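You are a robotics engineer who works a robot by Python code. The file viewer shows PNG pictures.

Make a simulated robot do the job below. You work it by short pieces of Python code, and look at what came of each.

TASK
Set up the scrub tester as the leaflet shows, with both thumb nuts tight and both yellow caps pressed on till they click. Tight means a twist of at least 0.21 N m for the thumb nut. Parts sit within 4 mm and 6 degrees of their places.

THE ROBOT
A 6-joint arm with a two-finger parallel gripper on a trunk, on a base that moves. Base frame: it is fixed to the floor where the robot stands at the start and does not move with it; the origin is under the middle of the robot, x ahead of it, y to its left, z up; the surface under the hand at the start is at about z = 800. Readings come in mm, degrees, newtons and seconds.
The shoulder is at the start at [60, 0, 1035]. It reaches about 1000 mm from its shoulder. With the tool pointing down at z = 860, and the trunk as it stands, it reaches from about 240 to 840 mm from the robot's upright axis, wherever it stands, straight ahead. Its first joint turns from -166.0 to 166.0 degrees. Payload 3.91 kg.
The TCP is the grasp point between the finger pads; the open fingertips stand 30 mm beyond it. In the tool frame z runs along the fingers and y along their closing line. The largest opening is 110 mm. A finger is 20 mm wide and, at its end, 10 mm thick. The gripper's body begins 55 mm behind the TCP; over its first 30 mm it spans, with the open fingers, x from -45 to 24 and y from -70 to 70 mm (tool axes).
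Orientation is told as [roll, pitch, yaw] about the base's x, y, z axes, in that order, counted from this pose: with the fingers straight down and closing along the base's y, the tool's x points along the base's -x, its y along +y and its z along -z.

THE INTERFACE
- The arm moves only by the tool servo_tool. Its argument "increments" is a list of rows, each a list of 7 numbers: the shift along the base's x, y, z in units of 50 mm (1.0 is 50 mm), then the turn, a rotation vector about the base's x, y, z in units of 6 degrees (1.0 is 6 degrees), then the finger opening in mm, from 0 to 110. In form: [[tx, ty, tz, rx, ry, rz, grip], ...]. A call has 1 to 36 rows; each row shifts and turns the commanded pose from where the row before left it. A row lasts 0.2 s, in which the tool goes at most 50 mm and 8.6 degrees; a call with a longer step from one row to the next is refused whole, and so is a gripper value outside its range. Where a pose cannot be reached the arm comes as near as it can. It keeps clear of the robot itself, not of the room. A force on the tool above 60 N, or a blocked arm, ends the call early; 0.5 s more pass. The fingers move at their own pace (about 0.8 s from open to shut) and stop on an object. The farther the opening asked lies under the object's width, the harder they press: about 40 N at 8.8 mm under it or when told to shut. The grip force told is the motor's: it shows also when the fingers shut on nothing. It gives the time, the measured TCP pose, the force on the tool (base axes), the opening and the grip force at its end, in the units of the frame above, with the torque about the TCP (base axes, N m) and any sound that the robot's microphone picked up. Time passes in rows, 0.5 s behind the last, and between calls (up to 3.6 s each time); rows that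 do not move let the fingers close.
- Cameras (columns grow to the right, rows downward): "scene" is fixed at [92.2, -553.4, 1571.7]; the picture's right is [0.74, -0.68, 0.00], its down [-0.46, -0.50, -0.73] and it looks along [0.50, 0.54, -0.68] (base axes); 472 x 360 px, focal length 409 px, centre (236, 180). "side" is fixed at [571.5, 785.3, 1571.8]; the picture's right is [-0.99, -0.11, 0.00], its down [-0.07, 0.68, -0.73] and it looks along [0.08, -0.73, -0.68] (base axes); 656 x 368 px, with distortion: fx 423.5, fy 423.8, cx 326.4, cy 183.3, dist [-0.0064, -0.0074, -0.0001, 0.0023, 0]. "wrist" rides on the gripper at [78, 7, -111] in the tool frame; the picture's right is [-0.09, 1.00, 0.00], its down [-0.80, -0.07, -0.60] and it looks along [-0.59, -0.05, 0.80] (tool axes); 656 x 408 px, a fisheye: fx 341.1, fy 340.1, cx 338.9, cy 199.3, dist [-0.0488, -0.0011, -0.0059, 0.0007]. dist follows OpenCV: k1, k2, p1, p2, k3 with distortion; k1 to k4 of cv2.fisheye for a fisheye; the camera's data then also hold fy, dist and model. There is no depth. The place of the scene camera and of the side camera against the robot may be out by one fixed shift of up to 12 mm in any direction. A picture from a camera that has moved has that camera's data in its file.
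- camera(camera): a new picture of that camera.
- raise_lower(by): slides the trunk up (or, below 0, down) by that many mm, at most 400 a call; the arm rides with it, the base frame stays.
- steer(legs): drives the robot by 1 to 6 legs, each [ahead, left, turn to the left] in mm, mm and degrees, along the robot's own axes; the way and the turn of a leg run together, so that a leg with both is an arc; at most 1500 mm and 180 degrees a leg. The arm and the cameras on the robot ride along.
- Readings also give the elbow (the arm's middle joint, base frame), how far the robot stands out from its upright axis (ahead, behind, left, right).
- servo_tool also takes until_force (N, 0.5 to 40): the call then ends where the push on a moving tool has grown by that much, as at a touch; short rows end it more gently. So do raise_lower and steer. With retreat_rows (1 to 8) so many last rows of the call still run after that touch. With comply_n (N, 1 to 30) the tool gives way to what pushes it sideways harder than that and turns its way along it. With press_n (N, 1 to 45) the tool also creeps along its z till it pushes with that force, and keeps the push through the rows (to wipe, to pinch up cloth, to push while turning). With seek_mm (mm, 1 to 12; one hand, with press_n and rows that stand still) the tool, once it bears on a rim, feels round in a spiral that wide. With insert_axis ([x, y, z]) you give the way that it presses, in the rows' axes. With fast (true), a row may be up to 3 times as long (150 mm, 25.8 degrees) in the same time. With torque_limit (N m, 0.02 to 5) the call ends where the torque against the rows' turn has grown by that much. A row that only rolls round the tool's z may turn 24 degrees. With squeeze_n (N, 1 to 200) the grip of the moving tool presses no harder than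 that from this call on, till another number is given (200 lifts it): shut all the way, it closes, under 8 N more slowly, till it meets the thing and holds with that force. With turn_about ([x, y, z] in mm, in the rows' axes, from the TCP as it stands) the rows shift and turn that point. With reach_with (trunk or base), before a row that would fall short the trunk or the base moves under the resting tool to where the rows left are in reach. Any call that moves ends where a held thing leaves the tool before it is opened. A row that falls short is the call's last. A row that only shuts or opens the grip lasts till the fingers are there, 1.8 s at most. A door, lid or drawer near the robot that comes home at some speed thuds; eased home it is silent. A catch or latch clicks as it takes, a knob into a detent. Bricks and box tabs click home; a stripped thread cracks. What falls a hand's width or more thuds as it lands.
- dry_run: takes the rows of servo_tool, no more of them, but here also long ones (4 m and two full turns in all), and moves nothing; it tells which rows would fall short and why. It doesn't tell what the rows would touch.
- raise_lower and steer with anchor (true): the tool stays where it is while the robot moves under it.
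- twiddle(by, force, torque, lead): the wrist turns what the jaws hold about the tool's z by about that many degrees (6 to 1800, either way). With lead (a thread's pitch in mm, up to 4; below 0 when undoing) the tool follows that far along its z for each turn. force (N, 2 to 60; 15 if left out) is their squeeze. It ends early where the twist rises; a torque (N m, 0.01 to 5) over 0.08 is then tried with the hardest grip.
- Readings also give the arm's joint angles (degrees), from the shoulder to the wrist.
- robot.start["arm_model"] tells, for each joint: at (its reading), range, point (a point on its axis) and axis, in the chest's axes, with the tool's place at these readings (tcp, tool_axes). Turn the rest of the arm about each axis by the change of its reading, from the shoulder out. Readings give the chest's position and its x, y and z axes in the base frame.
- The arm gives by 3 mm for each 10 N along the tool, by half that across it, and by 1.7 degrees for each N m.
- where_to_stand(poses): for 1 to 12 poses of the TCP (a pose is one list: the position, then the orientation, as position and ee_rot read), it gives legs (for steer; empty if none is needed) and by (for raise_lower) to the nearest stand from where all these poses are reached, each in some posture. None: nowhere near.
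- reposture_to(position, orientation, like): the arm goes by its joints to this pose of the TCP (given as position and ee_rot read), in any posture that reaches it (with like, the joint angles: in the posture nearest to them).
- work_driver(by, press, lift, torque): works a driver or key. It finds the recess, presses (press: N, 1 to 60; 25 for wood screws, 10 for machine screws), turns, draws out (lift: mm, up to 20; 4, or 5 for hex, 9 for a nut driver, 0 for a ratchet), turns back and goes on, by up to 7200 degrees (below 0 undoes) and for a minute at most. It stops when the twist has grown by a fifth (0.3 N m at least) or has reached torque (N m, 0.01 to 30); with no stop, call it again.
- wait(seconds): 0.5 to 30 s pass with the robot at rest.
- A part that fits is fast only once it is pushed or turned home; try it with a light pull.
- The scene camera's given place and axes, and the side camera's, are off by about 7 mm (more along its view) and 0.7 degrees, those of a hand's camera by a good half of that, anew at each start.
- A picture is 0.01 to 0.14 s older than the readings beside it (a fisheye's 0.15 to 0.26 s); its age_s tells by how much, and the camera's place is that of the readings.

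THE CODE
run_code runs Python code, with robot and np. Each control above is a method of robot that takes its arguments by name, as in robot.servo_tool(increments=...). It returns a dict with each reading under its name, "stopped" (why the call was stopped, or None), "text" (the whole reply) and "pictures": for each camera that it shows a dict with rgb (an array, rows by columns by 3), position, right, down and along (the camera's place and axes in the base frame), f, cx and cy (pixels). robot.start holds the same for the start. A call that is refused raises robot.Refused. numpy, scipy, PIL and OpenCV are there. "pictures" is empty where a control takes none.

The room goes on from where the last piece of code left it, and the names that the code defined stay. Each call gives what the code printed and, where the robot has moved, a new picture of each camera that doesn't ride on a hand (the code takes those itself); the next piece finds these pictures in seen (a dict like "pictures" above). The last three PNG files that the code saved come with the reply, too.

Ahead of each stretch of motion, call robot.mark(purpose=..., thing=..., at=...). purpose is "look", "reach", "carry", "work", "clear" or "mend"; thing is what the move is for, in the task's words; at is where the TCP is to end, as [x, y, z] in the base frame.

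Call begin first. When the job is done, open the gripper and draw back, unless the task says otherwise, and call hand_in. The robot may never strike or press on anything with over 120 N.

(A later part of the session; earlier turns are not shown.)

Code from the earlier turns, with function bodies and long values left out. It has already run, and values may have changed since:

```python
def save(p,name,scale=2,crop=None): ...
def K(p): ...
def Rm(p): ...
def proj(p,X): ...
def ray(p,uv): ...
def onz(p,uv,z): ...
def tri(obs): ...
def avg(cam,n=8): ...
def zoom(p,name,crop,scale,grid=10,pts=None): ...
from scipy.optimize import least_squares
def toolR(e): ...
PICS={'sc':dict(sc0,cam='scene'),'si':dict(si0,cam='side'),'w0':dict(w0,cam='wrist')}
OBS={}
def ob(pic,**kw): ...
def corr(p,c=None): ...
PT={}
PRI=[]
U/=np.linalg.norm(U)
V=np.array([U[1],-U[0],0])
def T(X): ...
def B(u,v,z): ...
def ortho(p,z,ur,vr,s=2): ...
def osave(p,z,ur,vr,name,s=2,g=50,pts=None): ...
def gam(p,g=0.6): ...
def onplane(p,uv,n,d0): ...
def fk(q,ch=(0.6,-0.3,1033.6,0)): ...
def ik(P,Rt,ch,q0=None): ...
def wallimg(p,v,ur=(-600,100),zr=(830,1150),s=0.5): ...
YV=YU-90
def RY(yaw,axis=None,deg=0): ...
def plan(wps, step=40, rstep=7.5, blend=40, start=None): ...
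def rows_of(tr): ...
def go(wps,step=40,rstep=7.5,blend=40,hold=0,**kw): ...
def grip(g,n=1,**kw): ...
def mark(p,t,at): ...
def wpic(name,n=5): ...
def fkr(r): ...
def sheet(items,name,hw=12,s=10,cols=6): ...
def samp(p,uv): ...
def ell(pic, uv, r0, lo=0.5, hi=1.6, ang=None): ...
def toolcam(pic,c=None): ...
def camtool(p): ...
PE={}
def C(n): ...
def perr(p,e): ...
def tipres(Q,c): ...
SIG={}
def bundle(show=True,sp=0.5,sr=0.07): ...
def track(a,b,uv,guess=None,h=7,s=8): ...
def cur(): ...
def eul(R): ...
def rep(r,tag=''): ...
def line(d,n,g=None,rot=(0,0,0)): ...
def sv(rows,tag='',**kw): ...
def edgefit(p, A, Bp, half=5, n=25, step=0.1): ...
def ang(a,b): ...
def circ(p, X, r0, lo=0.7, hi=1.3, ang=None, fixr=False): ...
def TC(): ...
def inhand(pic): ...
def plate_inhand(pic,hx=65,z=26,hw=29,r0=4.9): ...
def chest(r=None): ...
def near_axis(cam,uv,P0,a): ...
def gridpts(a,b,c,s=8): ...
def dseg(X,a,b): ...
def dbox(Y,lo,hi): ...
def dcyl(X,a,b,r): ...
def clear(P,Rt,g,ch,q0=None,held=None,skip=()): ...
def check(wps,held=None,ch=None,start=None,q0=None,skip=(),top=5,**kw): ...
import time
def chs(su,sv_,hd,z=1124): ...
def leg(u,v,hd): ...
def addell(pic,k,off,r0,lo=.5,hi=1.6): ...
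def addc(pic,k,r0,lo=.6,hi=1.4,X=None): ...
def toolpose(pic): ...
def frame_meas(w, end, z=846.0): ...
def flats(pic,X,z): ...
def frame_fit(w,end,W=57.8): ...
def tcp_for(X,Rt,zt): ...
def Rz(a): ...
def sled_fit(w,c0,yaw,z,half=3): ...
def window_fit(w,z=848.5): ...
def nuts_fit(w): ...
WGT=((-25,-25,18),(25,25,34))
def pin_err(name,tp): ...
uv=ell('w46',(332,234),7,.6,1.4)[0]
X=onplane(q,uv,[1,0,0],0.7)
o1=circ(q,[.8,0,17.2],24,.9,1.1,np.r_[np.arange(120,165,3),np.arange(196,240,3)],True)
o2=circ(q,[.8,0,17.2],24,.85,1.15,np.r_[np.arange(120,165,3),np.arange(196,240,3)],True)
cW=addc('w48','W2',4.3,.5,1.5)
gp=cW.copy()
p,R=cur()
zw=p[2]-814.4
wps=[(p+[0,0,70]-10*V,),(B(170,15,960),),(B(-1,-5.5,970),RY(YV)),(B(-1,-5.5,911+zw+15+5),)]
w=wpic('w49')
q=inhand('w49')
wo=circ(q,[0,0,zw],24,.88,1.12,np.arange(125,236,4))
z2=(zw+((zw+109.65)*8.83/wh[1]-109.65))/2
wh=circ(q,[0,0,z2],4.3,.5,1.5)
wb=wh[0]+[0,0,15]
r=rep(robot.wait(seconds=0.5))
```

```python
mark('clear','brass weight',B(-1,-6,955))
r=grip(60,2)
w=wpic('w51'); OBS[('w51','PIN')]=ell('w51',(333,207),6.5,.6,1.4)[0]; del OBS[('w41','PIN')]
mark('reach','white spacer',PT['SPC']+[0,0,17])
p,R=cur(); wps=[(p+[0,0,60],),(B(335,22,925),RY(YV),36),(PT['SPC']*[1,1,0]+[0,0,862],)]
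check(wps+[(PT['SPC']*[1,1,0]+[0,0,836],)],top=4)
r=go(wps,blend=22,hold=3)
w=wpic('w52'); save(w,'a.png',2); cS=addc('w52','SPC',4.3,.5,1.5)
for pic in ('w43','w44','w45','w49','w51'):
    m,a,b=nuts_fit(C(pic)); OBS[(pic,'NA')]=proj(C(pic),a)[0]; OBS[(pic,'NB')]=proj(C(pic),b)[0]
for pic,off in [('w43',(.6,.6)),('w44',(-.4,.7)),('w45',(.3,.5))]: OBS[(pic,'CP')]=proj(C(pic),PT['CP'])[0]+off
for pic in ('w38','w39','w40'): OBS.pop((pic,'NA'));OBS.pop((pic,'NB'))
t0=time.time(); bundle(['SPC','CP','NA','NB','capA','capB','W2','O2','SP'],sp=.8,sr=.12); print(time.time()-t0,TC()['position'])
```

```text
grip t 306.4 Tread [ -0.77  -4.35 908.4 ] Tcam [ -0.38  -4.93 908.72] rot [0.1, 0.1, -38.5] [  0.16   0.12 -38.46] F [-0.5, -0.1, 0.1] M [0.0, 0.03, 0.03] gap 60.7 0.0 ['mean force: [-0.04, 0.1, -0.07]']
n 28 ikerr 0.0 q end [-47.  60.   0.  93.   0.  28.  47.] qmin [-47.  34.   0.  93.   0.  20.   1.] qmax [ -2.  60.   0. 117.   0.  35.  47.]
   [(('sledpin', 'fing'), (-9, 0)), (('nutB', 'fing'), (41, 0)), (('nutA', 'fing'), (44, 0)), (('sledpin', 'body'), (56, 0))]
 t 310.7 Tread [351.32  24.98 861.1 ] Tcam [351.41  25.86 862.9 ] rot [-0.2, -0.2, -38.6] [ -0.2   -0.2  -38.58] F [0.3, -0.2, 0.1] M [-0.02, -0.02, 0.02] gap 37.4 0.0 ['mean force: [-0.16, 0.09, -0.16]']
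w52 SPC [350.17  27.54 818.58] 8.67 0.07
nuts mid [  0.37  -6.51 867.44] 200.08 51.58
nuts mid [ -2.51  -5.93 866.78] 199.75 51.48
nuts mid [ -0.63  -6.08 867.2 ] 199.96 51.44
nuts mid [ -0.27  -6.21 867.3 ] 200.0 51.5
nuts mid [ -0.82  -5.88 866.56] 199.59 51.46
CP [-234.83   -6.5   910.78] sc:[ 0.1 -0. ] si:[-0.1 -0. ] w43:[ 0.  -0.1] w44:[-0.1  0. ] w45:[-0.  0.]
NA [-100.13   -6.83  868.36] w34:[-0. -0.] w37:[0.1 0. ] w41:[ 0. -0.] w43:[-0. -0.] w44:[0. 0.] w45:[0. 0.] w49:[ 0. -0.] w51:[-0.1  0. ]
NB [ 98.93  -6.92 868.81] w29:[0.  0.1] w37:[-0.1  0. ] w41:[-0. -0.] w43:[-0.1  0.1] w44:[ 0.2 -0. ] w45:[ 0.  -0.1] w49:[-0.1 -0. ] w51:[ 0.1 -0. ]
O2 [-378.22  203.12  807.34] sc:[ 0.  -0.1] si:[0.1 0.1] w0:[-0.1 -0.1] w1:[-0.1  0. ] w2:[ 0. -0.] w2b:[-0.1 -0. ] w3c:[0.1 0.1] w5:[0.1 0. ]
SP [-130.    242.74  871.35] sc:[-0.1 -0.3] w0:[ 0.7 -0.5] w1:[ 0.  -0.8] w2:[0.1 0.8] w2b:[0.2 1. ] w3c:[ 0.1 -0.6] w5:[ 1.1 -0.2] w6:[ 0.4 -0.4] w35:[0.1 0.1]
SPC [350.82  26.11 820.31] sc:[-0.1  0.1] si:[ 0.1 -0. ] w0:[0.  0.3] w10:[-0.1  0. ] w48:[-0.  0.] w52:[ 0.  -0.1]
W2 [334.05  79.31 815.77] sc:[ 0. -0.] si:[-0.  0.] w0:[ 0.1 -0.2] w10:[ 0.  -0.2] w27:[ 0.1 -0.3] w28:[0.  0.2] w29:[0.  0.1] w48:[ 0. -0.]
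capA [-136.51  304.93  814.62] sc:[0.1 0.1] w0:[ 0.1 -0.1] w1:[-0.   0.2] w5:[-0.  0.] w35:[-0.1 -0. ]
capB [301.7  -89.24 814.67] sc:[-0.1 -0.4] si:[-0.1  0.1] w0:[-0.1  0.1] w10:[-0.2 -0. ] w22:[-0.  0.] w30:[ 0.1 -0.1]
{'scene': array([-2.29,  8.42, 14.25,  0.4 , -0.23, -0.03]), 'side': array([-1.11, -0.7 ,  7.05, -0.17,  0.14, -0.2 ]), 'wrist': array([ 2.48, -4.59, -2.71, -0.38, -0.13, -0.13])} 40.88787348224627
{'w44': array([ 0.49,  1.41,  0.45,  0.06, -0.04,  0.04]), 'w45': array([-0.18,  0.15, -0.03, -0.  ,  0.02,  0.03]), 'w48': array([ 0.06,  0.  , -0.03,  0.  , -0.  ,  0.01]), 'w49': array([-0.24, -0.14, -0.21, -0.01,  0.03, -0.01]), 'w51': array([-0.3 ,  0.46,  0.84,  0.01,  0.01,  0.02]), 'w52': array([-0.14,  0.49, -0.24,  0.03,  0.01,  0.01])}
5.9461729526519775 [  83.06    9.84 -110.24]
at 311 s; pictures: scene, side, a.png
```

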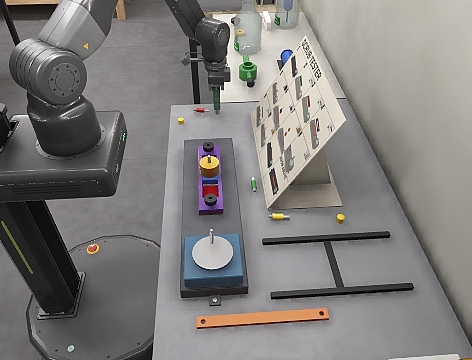

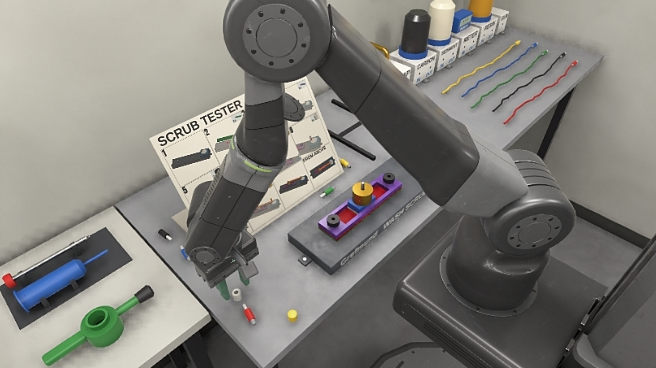

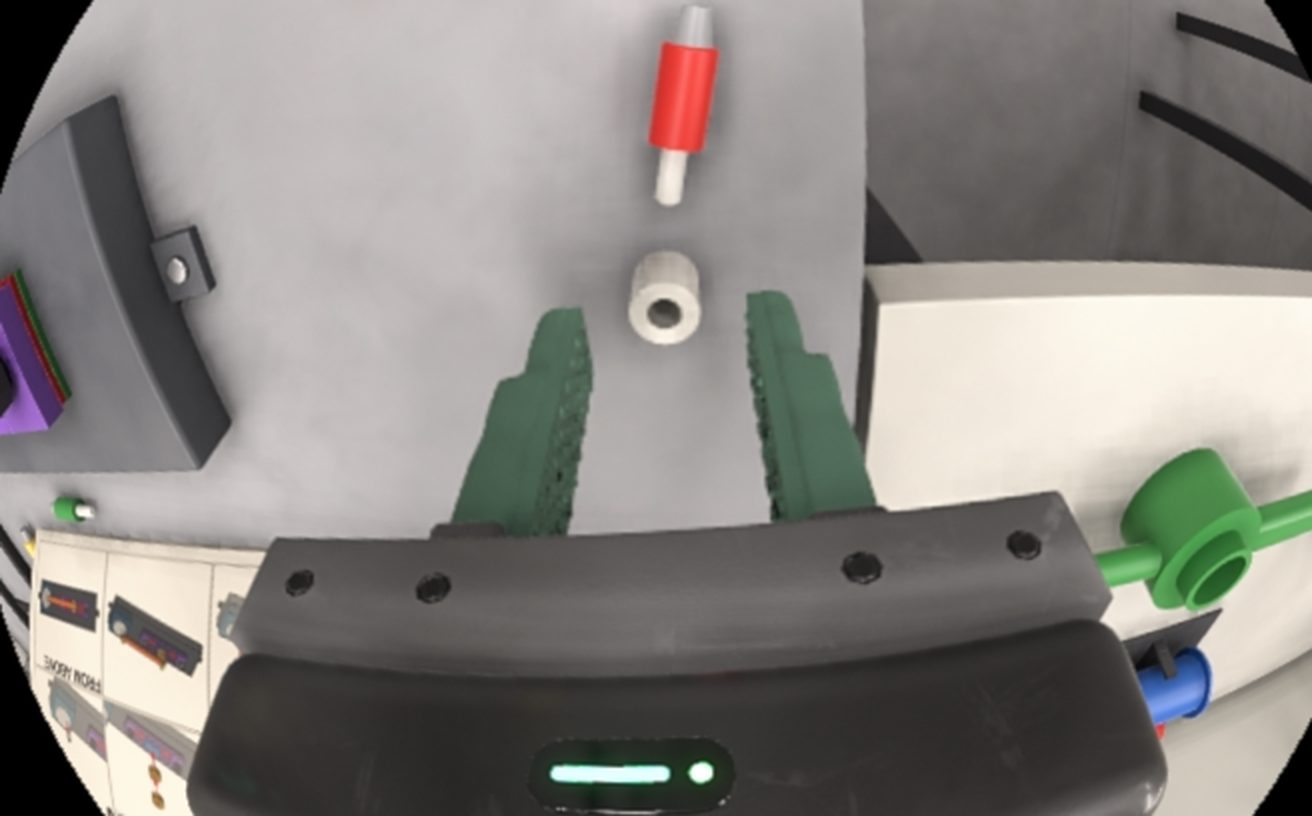

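```python
def geo(Q,c): return np.r_[(np.linalg.norm(Q['NA']-Q['NB'])-200)/.15,(Q['NA']-Q['SA'])[:2]/.3,(Q['NB']-Q['SB'])[:2]/.3,(Q['NA']-Q['NB'])[2]/.3]
PRI[:]=[tipres,geo]
bundle(['SPC','CP','NA','NB','SA','SB','capA','capB','W2','O2'],sp=.8,sr=.12); print(TC()['position'])
p,R=toolpose('w52'); d=PT['SPC']-p; d[2]=835-p[2]
p0,_=cur(); r=go([(p0+d,RY(YV),30)],step=14,hold=1)
r=grip(10)
assert r['finger_gap']>14
p,R=cur(); zs=p[2]-PT['SPC'][2]
mark('carry','white spacer',B(-235,-7,905))
tg=PT['CP']+[0,0,zs+20+28]
wps=[(p+[0,0,80],),(B(150,10,985),),(tg+40*U+[0,0,8],),(tg+3*V,RY(YV))]
SPB=((-9,-9,15),(9,9,36)); check(wps,SPB,top=4)
r=go(wps,hold=3); print(r['joint angles'])
w=wpic('w53'); save(w,'a.png',2); q=inhand('w53'); sh=circ(q,[0,0,zs],4.3,.6,1.4); print(sh,circ(q,sh[0],9,.85,1.15,np.arange(120,241,4)))
zoom(w,'b.png',(290,90,380,210),9,10,[PT['CP'],PT['CP']-[0,0,40]])
```

```text
CP [-235.     -6.67  910.98] sc:[ 0. -0.] si:[ 0.  -0.1] w43:[ 0.1 -0. ] w44:[-0.  0.] w45:[0. 0.]
NA [-101.02   -6.6   867.73] w34:[-0.  0.] w37:[ 0.1 -0. ] w41:[ 0.  -0.1] w43:[-0.1 -0. ] w44:[-0.  0.] w45:[-0.  0.] w49:[-0. -0.] w51:[-0.1  0. ]
NB [ 98.92  -6.48 867.86] w29:[0.1 0. ] w37:[-0.1  0.1] w41:[-0.1  0.1] w43:[-0.1  0.1] w44:[ 0.2 -0.1] w45:[-0.  -0.1] w49:[-0.1 -0. ] w51:[ 0.1 -0.1]
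O2 [-378.27  203.09  807.32] sc:[ 0.  -0.1] si:[0.1 0.2] w0:[-0.  -0.1] w1:[-0.1  0. ] w2:[ 0. -0.] w2b:[-0.1 -0. ] w3c:[0.1 0.1] w5:[0. 0.]
SA [-100.99   -6.7   858.84] sc:[-0.2  0.2] si:[-0.1 -0.3] w0:[ 0.2 -0.1] w6:[-0.1  0.1] w8:[0.1 0. ] w9:[-0.2 -0.1] w19:[-0.  -0.1] w20:[-0.  0.]
SB [ 98.61  -6.36 859.04] sc:[-0.1  0.5] si:[-0.1  0.6] w0:[0.3 0.1] w1:[-0.1  0. ] w9:[0.1 0.1] w10:[0.2 0.3] w21:[-0.1  0. ]
SPC [350.94  26.21 820.36] sc:[-0.1  0.1] si:[ 0.2 -0.1] w0:[0.  0.3] w10:[-0.1 -0. ] w48:[-0.  0.] w52:[ 0.  -0.1]
W2 [334.16  79.39 815.83] sc:[ 0. -0.] si:[-0. -0.] w0:[ 0.1 -0.2] w10:[ 0.  -0.2] w27:[ 0.  -0.2] w28:[-0.   0.2] w29:[0.  0.1] w48:[ 0.1 -0. ]
capA [-136.58  304.95  814.63] sc:[0.1 0.1] w0:[ 0.  -0.1] w1:[-0.   0.2] w5:[-0. -0.] w35:[-0. -0.]
capB [301.97 -89.19 814.66] sc:[-0.1 -0.4] si:[-0.1  0.1] w0:[-0.1  0.1] w10:[-0.2 -0.1] w22:[-0.  0.] w30:[ 0.1 -0.1]
{'scene': array([-2.53,  8.57, 14.09,  0.39, -0.24, -0.04]), 'side': array([-1.76, -0.15,  7.03, -0.2 ,  0.11, -0.21]), 'wrist': array([ 2.45, -4.45, -2.63, -0.4 , -0.11, -0.15])} 44.2466195216393
{'w44': array([ 0.25,  1.19,  0.47,  0.05, -0.03,  0.04]), 'w45': array([-0.42, -0.03, -0.05, -0.02,  0.04,  0.02]), 'w48': array([ 0.18,  0.12, -0.03,  0.01, -0.01,  0.01]), 'w49': array([-0.48, -0.3 , -0.16, -0.03,  0.04, -0.01]), 'w51': array([-0.58,  0.28,  0.74, -0.01,  0.03,  0.01]), 'w52': array([-0.02,  0.6 , -0.23,  0.04,  0.01,  0.01])}
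[  82.9     9.79 -110.27]
 t 312.0 Tread [350.17  26.27 834.2 ] Tcam [350.54  27.24 835.52] rot [0.2, -0.2, -38.3] [  0.19  -0.18 -38.14] F [-0.2, -0.1, 0.1] M [0.02, -0.02, 0.04] gap 30.5 0.1 []
grip t 313.0 Tread [349.94  25.81 834.4 ] Tcam [350.33  26.43 835.36] rot [0.1, -0.1, -38.3] [  0.07   0.02 -38.26] F [0.5, 0.2, 0.1] M [0.01, 0.03, 0.01] gap 17.0 28.8 ['mean force: [-0.37, -0.13, -0.2]']
n 37 ikerr 0.0 q end [ 32.  40.   0.  98.  -0.  41. -32.] qmin [-47.  31.   0.  93.  -0.  27. -32.] qmax [ 32.  59.   0. 115.   0.  41.  46.]
   [(('crank', 'held'), (28, 36)), (('crank', 'fing'), (34, 36)), (('sledpin', 'held'), (40, 24)), (('sledpin', 'fing'), (46, 24))]
 t 318.2 Tread [-234.41   -4.18  974.5 ] Tcam [-233.06   -4.6   974.8 ] rot [0.1, -0.1, -38.3] [  0.1   -0.09 -38.17] F [0.1, 0.1, -0.5] M [0.02, 0.0, 0.05] gap 17.0 28.6 ['mean force: [-0.05, 0.14, -0.03]']
[32.1, 39.9, 0.0, 98.9, 0.2, 41.1, -32.6]
(array([-0.95,  0.01, 15.  ]), np.float64(8.70304347019473), np.float64(0.06913509989350253)) (array([-1.21, -0.22, 15.  ]), np.float64(17.766610480656148), np.float64(0.11795011106648445))
at 318 s; pictures: scene, side, a.png, b.png
```

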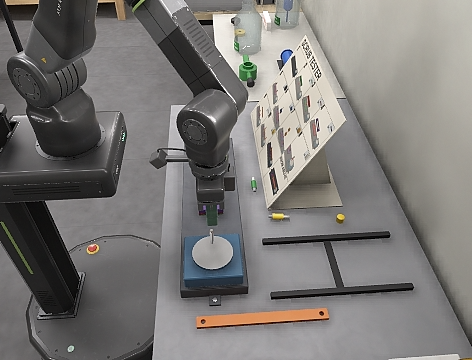

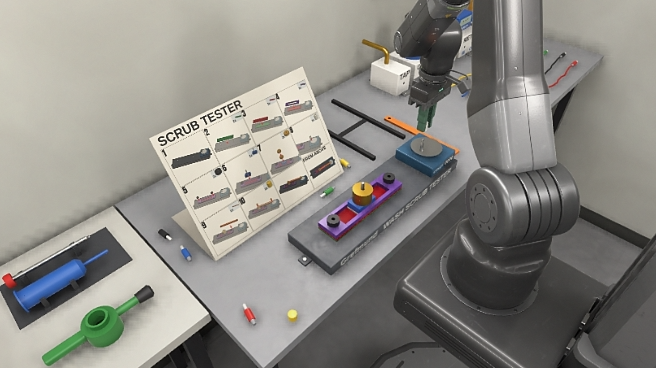

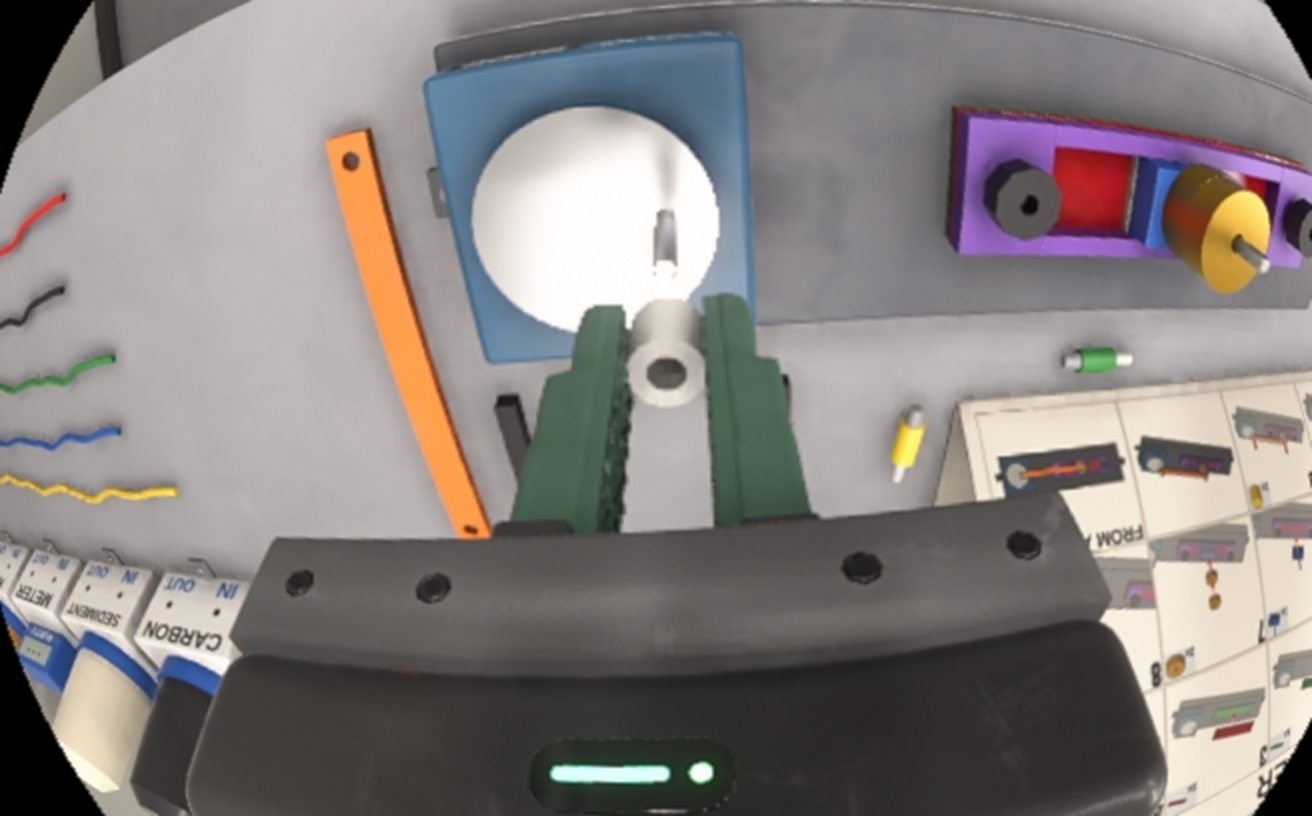

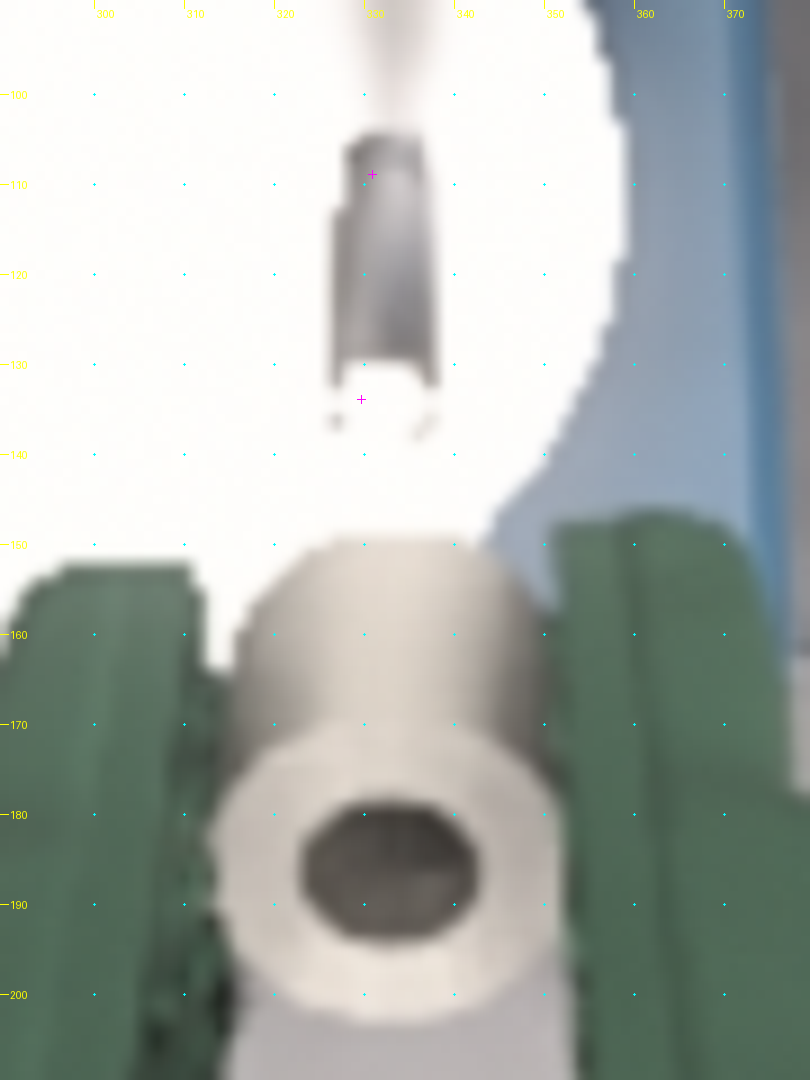

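```python
OBS[('w53','CP')]=np.array([332.1,134.3]); addc('w53','NA',4.1,.5,1.5); PT['O1']=B(-378.5,-32,807); addc('w53','O1',4.6,.5,1.5); addc('w53','O2',4.6,.5,1.5)
OBS[('w53','PIN')]=ell('w53',(630.7,132),3.2,.6,1.4)[0]; PT['PIN']=B(-.5,-5.5,911)
bundle(['CP','NA','PIN','O1','O2'],sp=.8,sr=.12)
def register(pic,marks,sp=1.0,sr=.12):
    PE.pop(pic,None); w=C(pic); uv=[]
    for k,r0 in marks:
        c=circ(w,PT[k],r0,.5,1.5); c=circ(w,c[0],r0,.75,1.25); uv.append(proj(w,c[0])[0]); print(' ',k,T(c[0])-T(PT[k]),round(c[1],2),round(c[2],2))
    X=np.array([PT[k] for k,_ in marks])
    s=least_squares(lambda e:np.r_[((proj(corr(perr(PICS[pic],e)),X)-uv)/.25).ravel(),e/[sp,sp,sp,sr,sr,sr]],np.zeros(6)); PE[pic]=s.x; print('  reg',s.x,round(s.cost,2))
    return toolpose(pic)
sh=circ(inhand('w53'),[0,0,zs],4.3,.6,1.4); sb=sh[0]+[0,0,20]
p,R=toolpose('w53'); e=PT['CP']+[0,0,4]-(p+R@sb); print(e@U,e@V,e[2])
p0,_=cur(); r=go([(p0+e,)],step=12,hold=3)
w=wpic('w54'); p,R=register('w54',[('NA',4.1),('O1',4.6)]); e=PT['CP']-(p+R@sb); print('err',e@U,e@V,e[2])
zoom(C('w54'),'b.png',(290,90,380,210),9,10,[PT['CP'],PT['CP']-[0,0,40]])
```

```text
w53 NA [-99.43  -6.64 867.73] 7.86 0.08
w53 O1 [-375.97  -31.19  807.  ] 9.23 0.08
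w53 O2 [-376.95  203.79  807.32] 8.7 0.16
CP [-234.77   -6.6   911.07] sc:[-0.  -0.1] si:[-0.  -0.1] w43:[ 0.1 -0. ] w44:[-0.  0.] w45:[0.  0.1] w53:[-0.  -0.1]
NA [-100.93   -6.6   867.77] w34:[-0.  0.] w37:[ 0.1 -0. ] w41:[ 0. -0.] w43:[-0.1 -0.1] w44:[-0.  0.] w45:[-0.  0.] w49:[-0.  0.] w51:[-0.1  0.1] w53:[-0.2 -0. ]
O1 [-377.4   -31.46  806.16] sc:[ 0.1 -0. ] w53:[-0. -0.]
O2 [-378.23  203.07  807.36] sc:[ 0.  -0.1] si:[0.1 0.2] w0:[-0.  -0.1] w1:[-0.1  0. ] w2:[ 0. -0.] w2b:[-0.1 -0. ] w3c:[0.1 0.1] w5:[0. 0.] w53:[ 0. -0.]
PIN [ -0.12  -5.01 910.67] w51:[-0.  -0.1] w53:[0.1 0.2]
{'scene': array([-2.19,  8.34, 14.27,  0.4 , -0.22, -0.05]), 'side': array([-2.03,  0.02,  7.26, -0.21,  0.09, -0.21]), 'wrist': array([ 2.43, -4.43, -2.58, -0.41, -0.11, -0.15])} 45.838021865409885
{'w45': array([-0.37,  0.01, -0.02, -0.02,  0.05,  0.04]), 'w48': array([ 0.19,  0.12, -0.02,  0.01, -0.01,  0.01]), 'w49': array([-0.45, -0.25, -0.13, -0.03,  0.04, -0.01]), 'w51': array([-0.6 ,  0.35,  0.72, -0.01,  0.02,  0.02]), 'w52': array([-0.01,  0.6 , -0.22,  0.04,  0.01,  0.01]), 'w53': array([-0.52, -0.66, -0.22, -0.01,  0.03, -0.11])}
-0.7085685884279593 -2.9421097326286225 -24.49820575602041
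 t 319.7 Tread [-235.4    -6.07  950.2 ] Tcam [-235.28   -6.01  950.95] rot [0.2, -0.1, -38.3] [  0.15  -0.05 -38.16] F [-0.1, -0.3, 0.1] M [0.02, 0.0, 0.0] gap 17.0 27.8 ['mean force: [-0.28, -0.15, -0.03]']
  NA [-1.    0.65  0.  ] 7.97 0.07
  O1 [-2.81  0.77  0.  ] 9.35 0.1
  reg [ 0.63  1.08 -1.19  0.12 -0.05 -0.02] 2.18
err -1.1064205123148911 -1.2857848470143274 -3.636262743705288
at 320 s; pictures: scene, side, b.png
```

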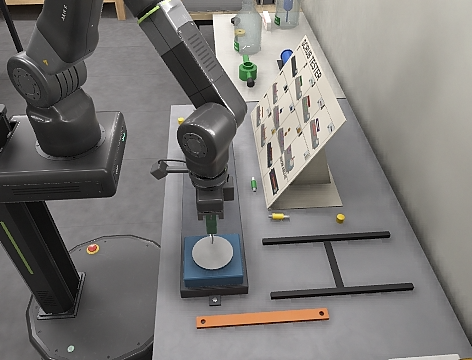

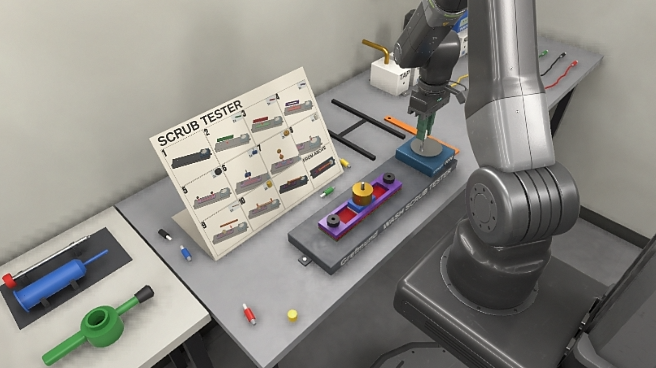

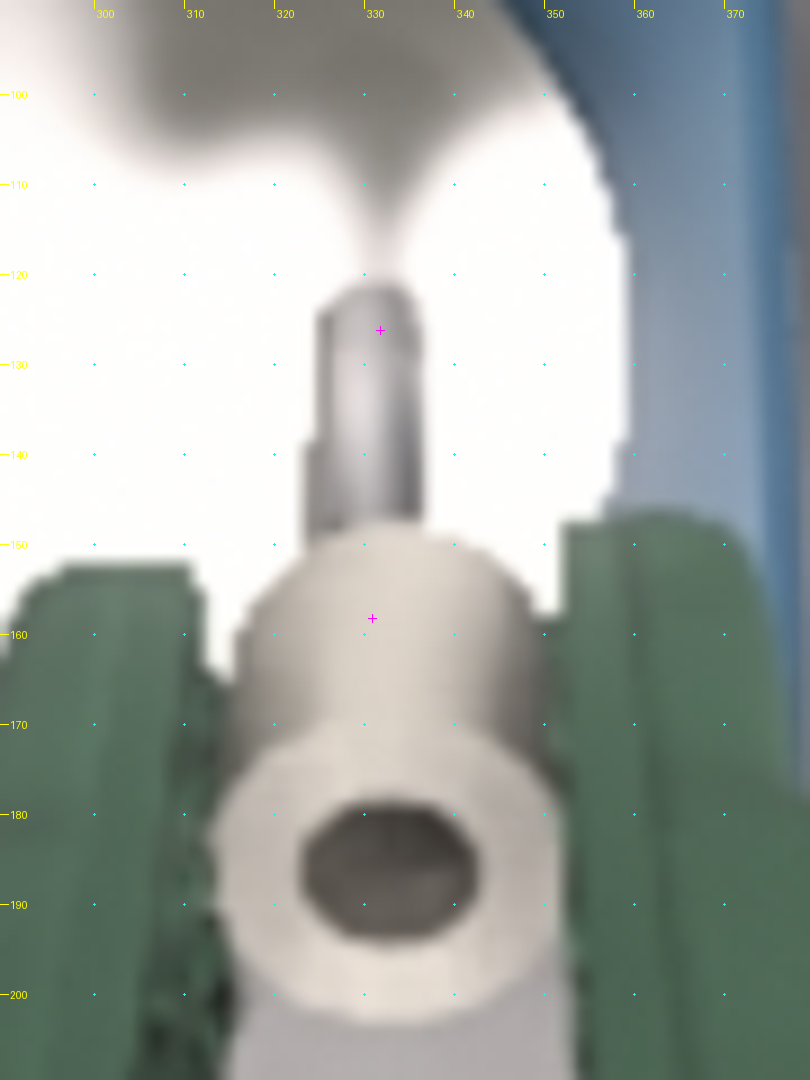

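```python
def pin_side(pic,rows=(136,144)):
    w=C(pic); g=np.asarray(w['rgb']).mean(2); out=[]
    for y in range(*rows):
        xs=np.arange(318,346,.1); a=samp(w,np.c_[xs,xs*0+y]).mean(1); k=np.where(a<235)[0]; x=(xs[k[0]]+xs[k[-1]])/2
        out.append(T(onplane(w,(x,y),V,PT['CP']@V))[0])
    return np.median(out)-T(PT['CP'])[0]
print(pin_side('w54'))
r=sv(line(-1.15*U-1.0*V,1)+line([0,0,0],2))
w=wpic('w55'); p,R=register('w55',[('NA',4.1),('O1',4.6)]); e=PT['CP']-(p+R@sb); ps=pin_side('w55'); print('err',e@U,e@V,e[2],ps)
if abs(ps)<1.2: e=e+ps*U
if np.linalg.norm(e[:2])<1.2:
    r=sv(line(.5*e*[1,1,0]+[0,0,-1],1)+line([0,0,-11],7)+line([0,0,-26],6)+line([0,0,-10],5),until_force=3.5)
    r=rep(robot.wait(seconds=0.5))
    w=wpic('w56'); p,R=register('w56',[('NA',4.1),('O1',4.6)]); e=PT['CP']-(p+R@sb); print('err',e@U,e@V,e[2])
save(w,'a.png',2)
```

```text
-0.767913681589846
 t 320.5 Tread [-236.66   -7.5   949.1 ] Tcam [-235.95   -6.8   950.1 ] rot [0.2, -0.1, -38.3] [  0.2   -0.17 -38.23] F [0.0, 0.2, 0.4] M [-0.05, 0.0, -0.02] gap 17.0 28.2 ['mean force: [-0.11, -0.09, 0.46]']
  NA [-0.56  1.29  0.  ] 7.93 0.05
  O1 [-1.7   1.27  0.  ] 9.29 0.08
  reg [-0.13  1.09 -0.74  0.09  0.    0.  ] 1.17
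err 0.11706655161397911 0.07908811937323283 -3.212194510068457 -0.566321452124896
 t 323.9 Tread [-236.93   -6.39  915.  ] Tcam [-236.52   -6.08  917.1 ] rot [0.2, -0.1, -38.1] [  0.16  -0.01 -38.14] F [-0.3, -0.1, 0.3] M [0.0, -0.03, -0.02] gap 17.0 28.3 ["stopped in row 15: the force on the tool changed by as much as was asked; the commanded pose now lies on the row's line, as far along as the tool got"]
 t 324.4 Tread [-236.99   -6.47  915.  ] Tcam [-236.58   -6.17  917.09] rot [0.2, -0.1, -38.1] [  0.16  -0.01 -38.14] F [-0.5, 0.8, 0.5] M [-0.02, -0.01, 0.0] gap 17.0 27.9 ['mean force: [-0.05, -0.07, -0.01]']
  NA [-0.81  1.03  0.  ] 8.1 0.07
  O1 [-2.9   1.28  0.  ] 9.53 0.03
  reg [ 0.4   1.31 -1.18  0.13 -0.04 -0.04] 2.47
err 0.1797041388788867 -0.7450461343099949 30.231025653722327
at 324 s; pictures: scene, side, a.png
```

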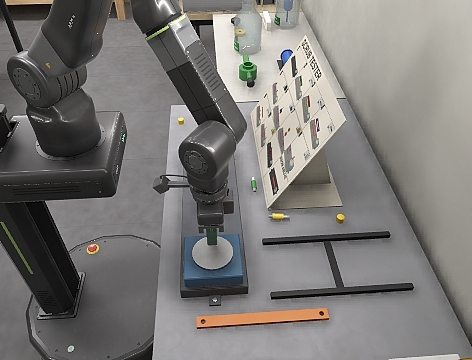

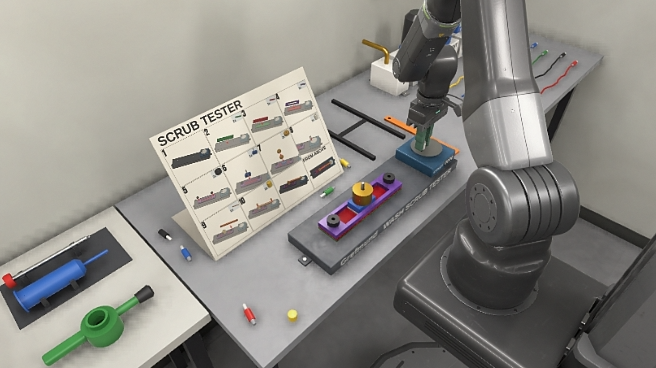

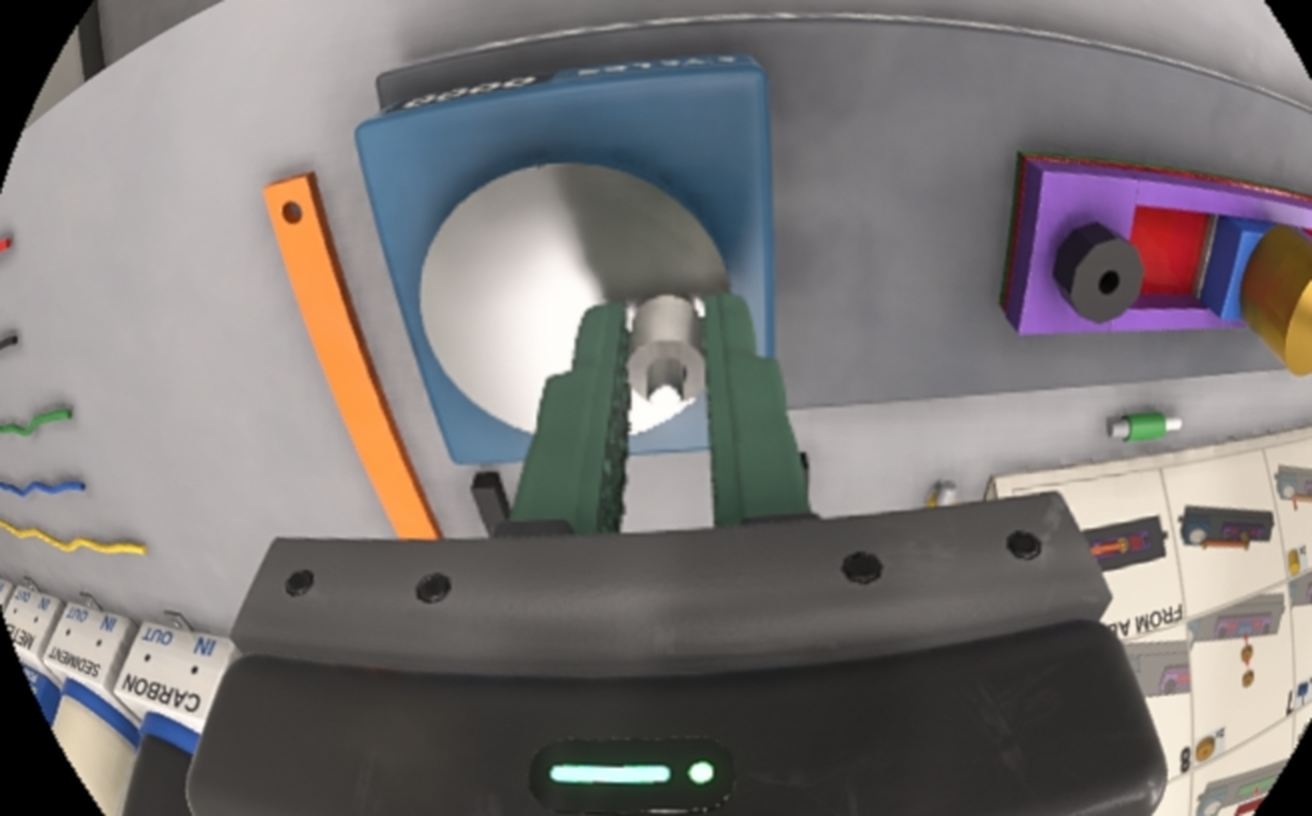

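```python
r=sv(line(-.3*V+[0,0,-1.5],1)+line([0,0,-14],9),until_force=6)
r=rep(robot.wait(seconds=0.5))
w=wpic('w57'); p,R=register('w57',[('NA',4.1),('O1',4.6)]); e=PT['CP']-(p+R@sb); print('err',e@U,e@V,e[2]); save(w,'a.png',2)
PICS['si7']=dict(avg('side'),cam='side'); zoom(gam(C('si7'),.8),'c.png',(390,105,460,175),12,0,[PT['CP'],PT['CP']-[0,0,40]])
```

```text
t 326.9 Tread [-236.64   -7.64  906.2 ] Tcam [-236.89   -7.93  907.73] rot [0.2, 0.0, -38.1] [  0.1   -0.1  -38.19] F [0.1, 0.4, 0.3] M [0.02, 0.0, -0.02] gap 17.0 28.3 ["stopped in row 9: the force on the tool changed by as much as was asked; the commanded pose now lies on the row's line, as far along as the tool got"]
 t 327.4 Tread [-236.64   -7.64  906.2 ] Tcam [-236.83   -7.84  907.84] rot [0.2, 0.0, -38.1] [  0.1   -0.11 -38.19] F [0.8, 0.3, -0.3] M [0.0, 0.0, -0.01] gap 17.0 28.7 ['mean force: [0.31, -0.01, -0.14]']
  NA [-0.39  0.16  0.  ] 8.11 0.1
  O1 [-3.05  0.39  0.  ] 9.56 0.05
  reg [ 1.03  0.66 -1.49  0.12 -0.07 -0.06] 2.8
err 0.5950527648448051 -0.1120458350614179 39.75640287194585
at 327 s; pictures: scene, side, a.png, c.png
```

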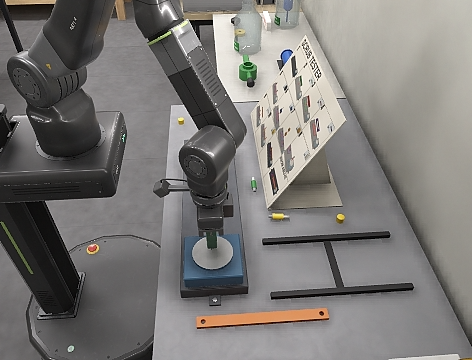

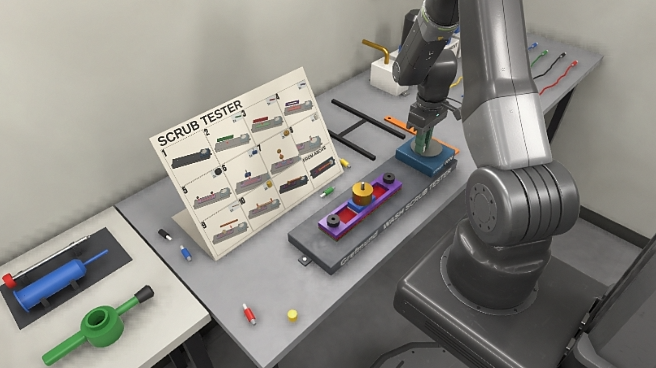

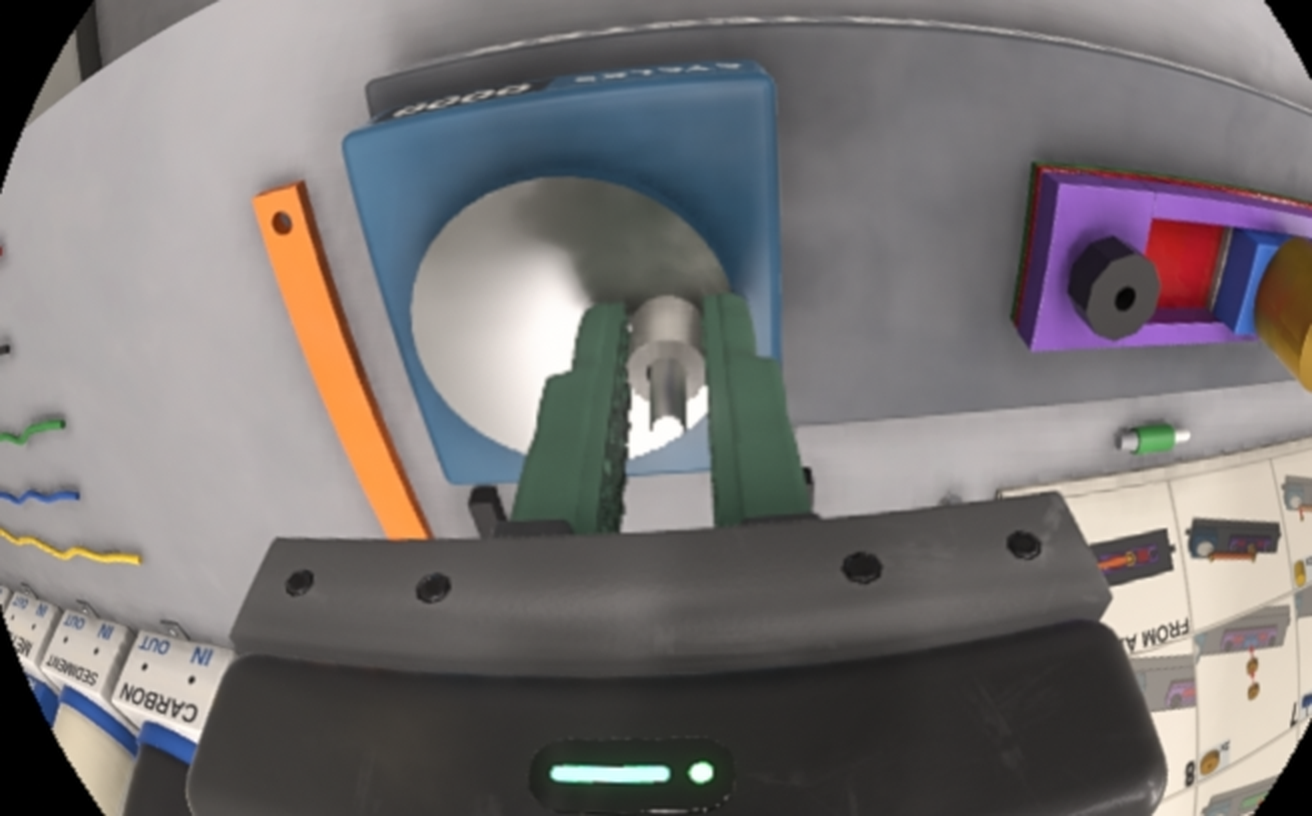

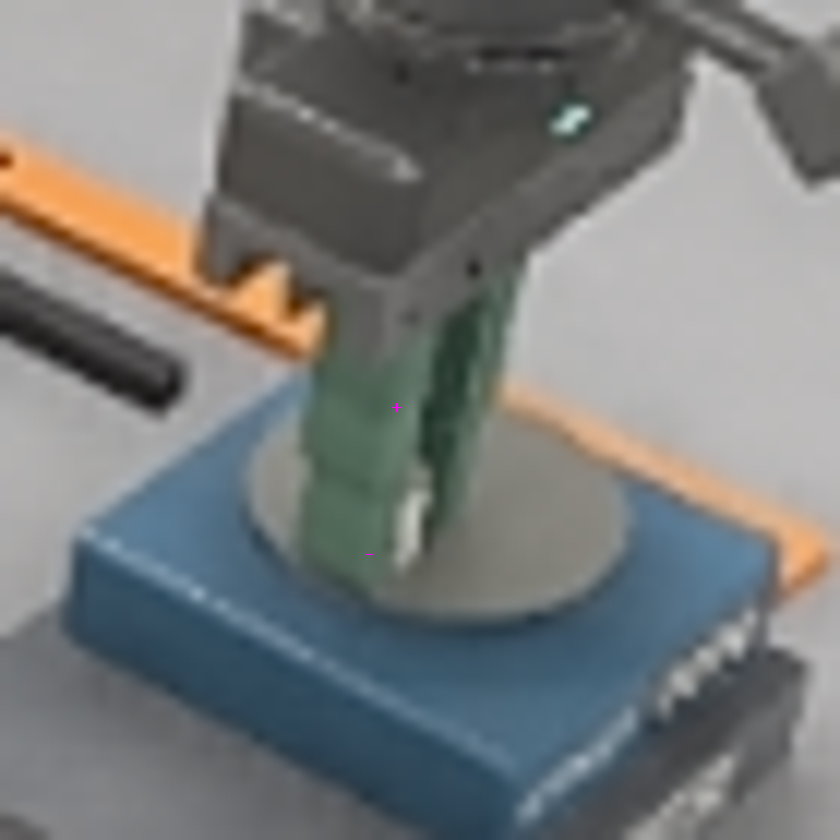

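```python
mark('clear','white spacer',B(-235,-7,955))
r=grip(34,2)
w=wpic('w58')
for pic in ('w54','w55','w56','w57'):
    addc(pic,'NA',4.1,.7,1.3); addc(pic,'O1',4.6,.7,1.3)
OBS[('w57','CP')]=np.array([333.5,214.5]); SIG[('w57','CP')]=.8
bundle(['CP','NA','PIN','O1','O2'],sp=.8,sr=.12)
yl=ang(PT['O1'],PT['O2']); dl=np.array([np.cos(np.radians(yl)),np.sin(np.radians(yl)),0]); gp=PT['O1']*[1,1,0]+67*dl; print(yl,np.linalg.norm(PT['O1']-PT['O2']),np.linalg.norm(PT['CP']-PT['PIN']),ang(PT['CP'],PT['PIN']))
mark('reach','orange link',gp+[0,0,832])
p,R=cur(); wps=[(p+[0,0,55],),(gp+[0,0,945],RY(yl-.3),38),(gp+[0,0,862],)]
check(wps+[(gp+[0,0,832],)],top=5)
r=go(wps,blend=22,hold=3)
w=wpic('w59'); save(w,'a.png',2); h1=addc('w59','O1',4.6,.5,1.5)
es=[edgefit(w,h1+s*11*U+5*V,h1+s*11*U+60*V,3) for s in (1,-1)]
for e in es: print(T(e[0]),T(e[1]),e[2],ang(*e[:2]))
PICS['si7']=dict(avg('side'),cam='side'); zoom(gam(C('si7'),.8),'c.png',(390,105,460,175),12,0,[PT['CP'],PT['CP']-[0,0,20],PT['CP']-[0,0,40]])
```

```text
grip t 328.3 Tread [-236.35   -7.75  905.9 ] Tcam [-235.86   -7.94  906.74] rot [0.1, 0.0, -38.7] [  0.34   0.02 -38.58] F [-0.8, 0.0, 0.3] M [-0.01, 0.01, -0.02] gap 34.0 0.1 ['mean force: [-0.02, -0.29, 0.29]']
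w54 NA [-100.92   -6.61  867.77] 7.94 0.06
w54 O1 [-377.51  -31.43  806.16] 9.29 0.1
w55 NA [-100.93   -6.58  867.77] 7.9 0.08
w55 O1 [-377.46  -31.44  806.16] 9.25 0.07
w56 NA [-100.92   -6.61  867.77] 8.06 0.08
w56 O1 [-377.5   -31.41  806.16] 9.45 0.02
w57 NA [-100.91   -6.63  867.77] 8.05 0.08
w57 O1 [-377.51  -31.42  806.16] 9.47 0.05
CP [-235.41   -6.2   911.15] sc:[0.1 0.1] si:[-0.  -0.2] w43:[0.  0.1] w44:[-0.   0.1] w45:[-0.   0.1] w53:[-0.1 -0.1] w57:[ 0.4 -0.6]
NA [-101.08   -6.5   867.88] w34:[-0.  0.] w37:[0. 0.] w41:[ 0. -0.] w43:[-0.1 -0.1] w44:[ 0.  -0.1] w45:[-0. -0.] w49:[-0.  0.] w51:[-0.1  0.1] w53:[-0. -0.] w54:[ 0. -0.] w55:[ 0.1 -0.1] w56:[ 0. -0.] w57:[-0.1  0.2]
O1 [-378.15  -31.28  807.34] sc:[-0. -0.] w53:[-0.3  0.1] w54:[ 0.1 -0. ] w55:[-0.  0.] w56:[ 0.1 -0.1] w57:[0. 0.]
O2 [-378.38  203.24  807.69] sc:[ 0.  -0.1] si:[0.1 0.2] w0:[-0.1 -0.1] w1:[-0.1  0. ] w2:[ 0. -0.] w2b:[-0.1 -0. ] w3c:[0.1 0.1] w5:[0. 0.] w53:[ 0.2 -0.2]
PIN [ -0.2   -5.02 910.85] w51:[-0.  -0.1] w53:[0.1 0.2]
{'scene': array([-1.9 ,  8.76, 14.2 ,  0.38, -0.21, -0.01]), 'side': array([-2.08, -0.03,  6.81, -0.21,  0.09, -0.17]), 'wrist': array([ 2.47, -4.35, -2.71, -0.43, -0.12, -0.12])} 51.31248119153928
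{'w52': array([-0.08,  0.62, -0.26,  0.04,  0.01,  0.01]), 'w53': array([-0.69, -1.31,  0.37, -0.01,  0.06, -0.06]), 'w54': array([ 0.26,  0.59, -0.31,  0.07, -0.03,  0.02]), 'w55': array([-0.36,  0.62,  0.02,  0.04,  0.03,  0.04]), 'w56': array([ 0.03,  0.77, -0.38,  0.08, -0.01,  0.01]), 'w57': array([ 0.71,  0.39, -0.8 ,  0.02, -0.04, -0.02])}
-38.459974659643514 234.52190889167457 235.21671690868718 51.31055093226373
n 19 ikerr 0.0 q end [ 42.  66.   0.  73.  -0.  41. -42.] qmin [ 33.  43.   0.  73.  -0.  32. -42.] qmax [ 42.  66.   0.  99.   0.  49. -33.]
   [(('crank', 'fing'), (-8, 2)), (('motor', 'fing'), (13, 0)), (('motor', 'body'), (23, 18)), (('crank', 'body'), (52, 0)), (('motor', 'box'), (54, 18))]
 t 330.8 Tread [-377.05   35.77  861.  ] Tcam [-378.42   35.49  862.25] rot [-0.1, 0.1, -38.7] [ -0.15   0.05 -38.68] F [-0.1, 0.5, 0.6] M [0.01, 0.0, 0.0] gap 36.9 0.1 ['mean force: [-0.1, 0.03, -0.32]']
w59 O1 [-379.04  -31.78  807.34] 9.73 0.05
[-368.18  -26.78  807.34] [-368.35   28.22  807.34] 0.10364943679300655 -38.573304864313
[-389.99  -26.78  807.34] [-390.     28.22  807.34] 0.07668875252004155 -38.41915500603693
at 331 s; pictures: scene, side, a.png, c.png
```

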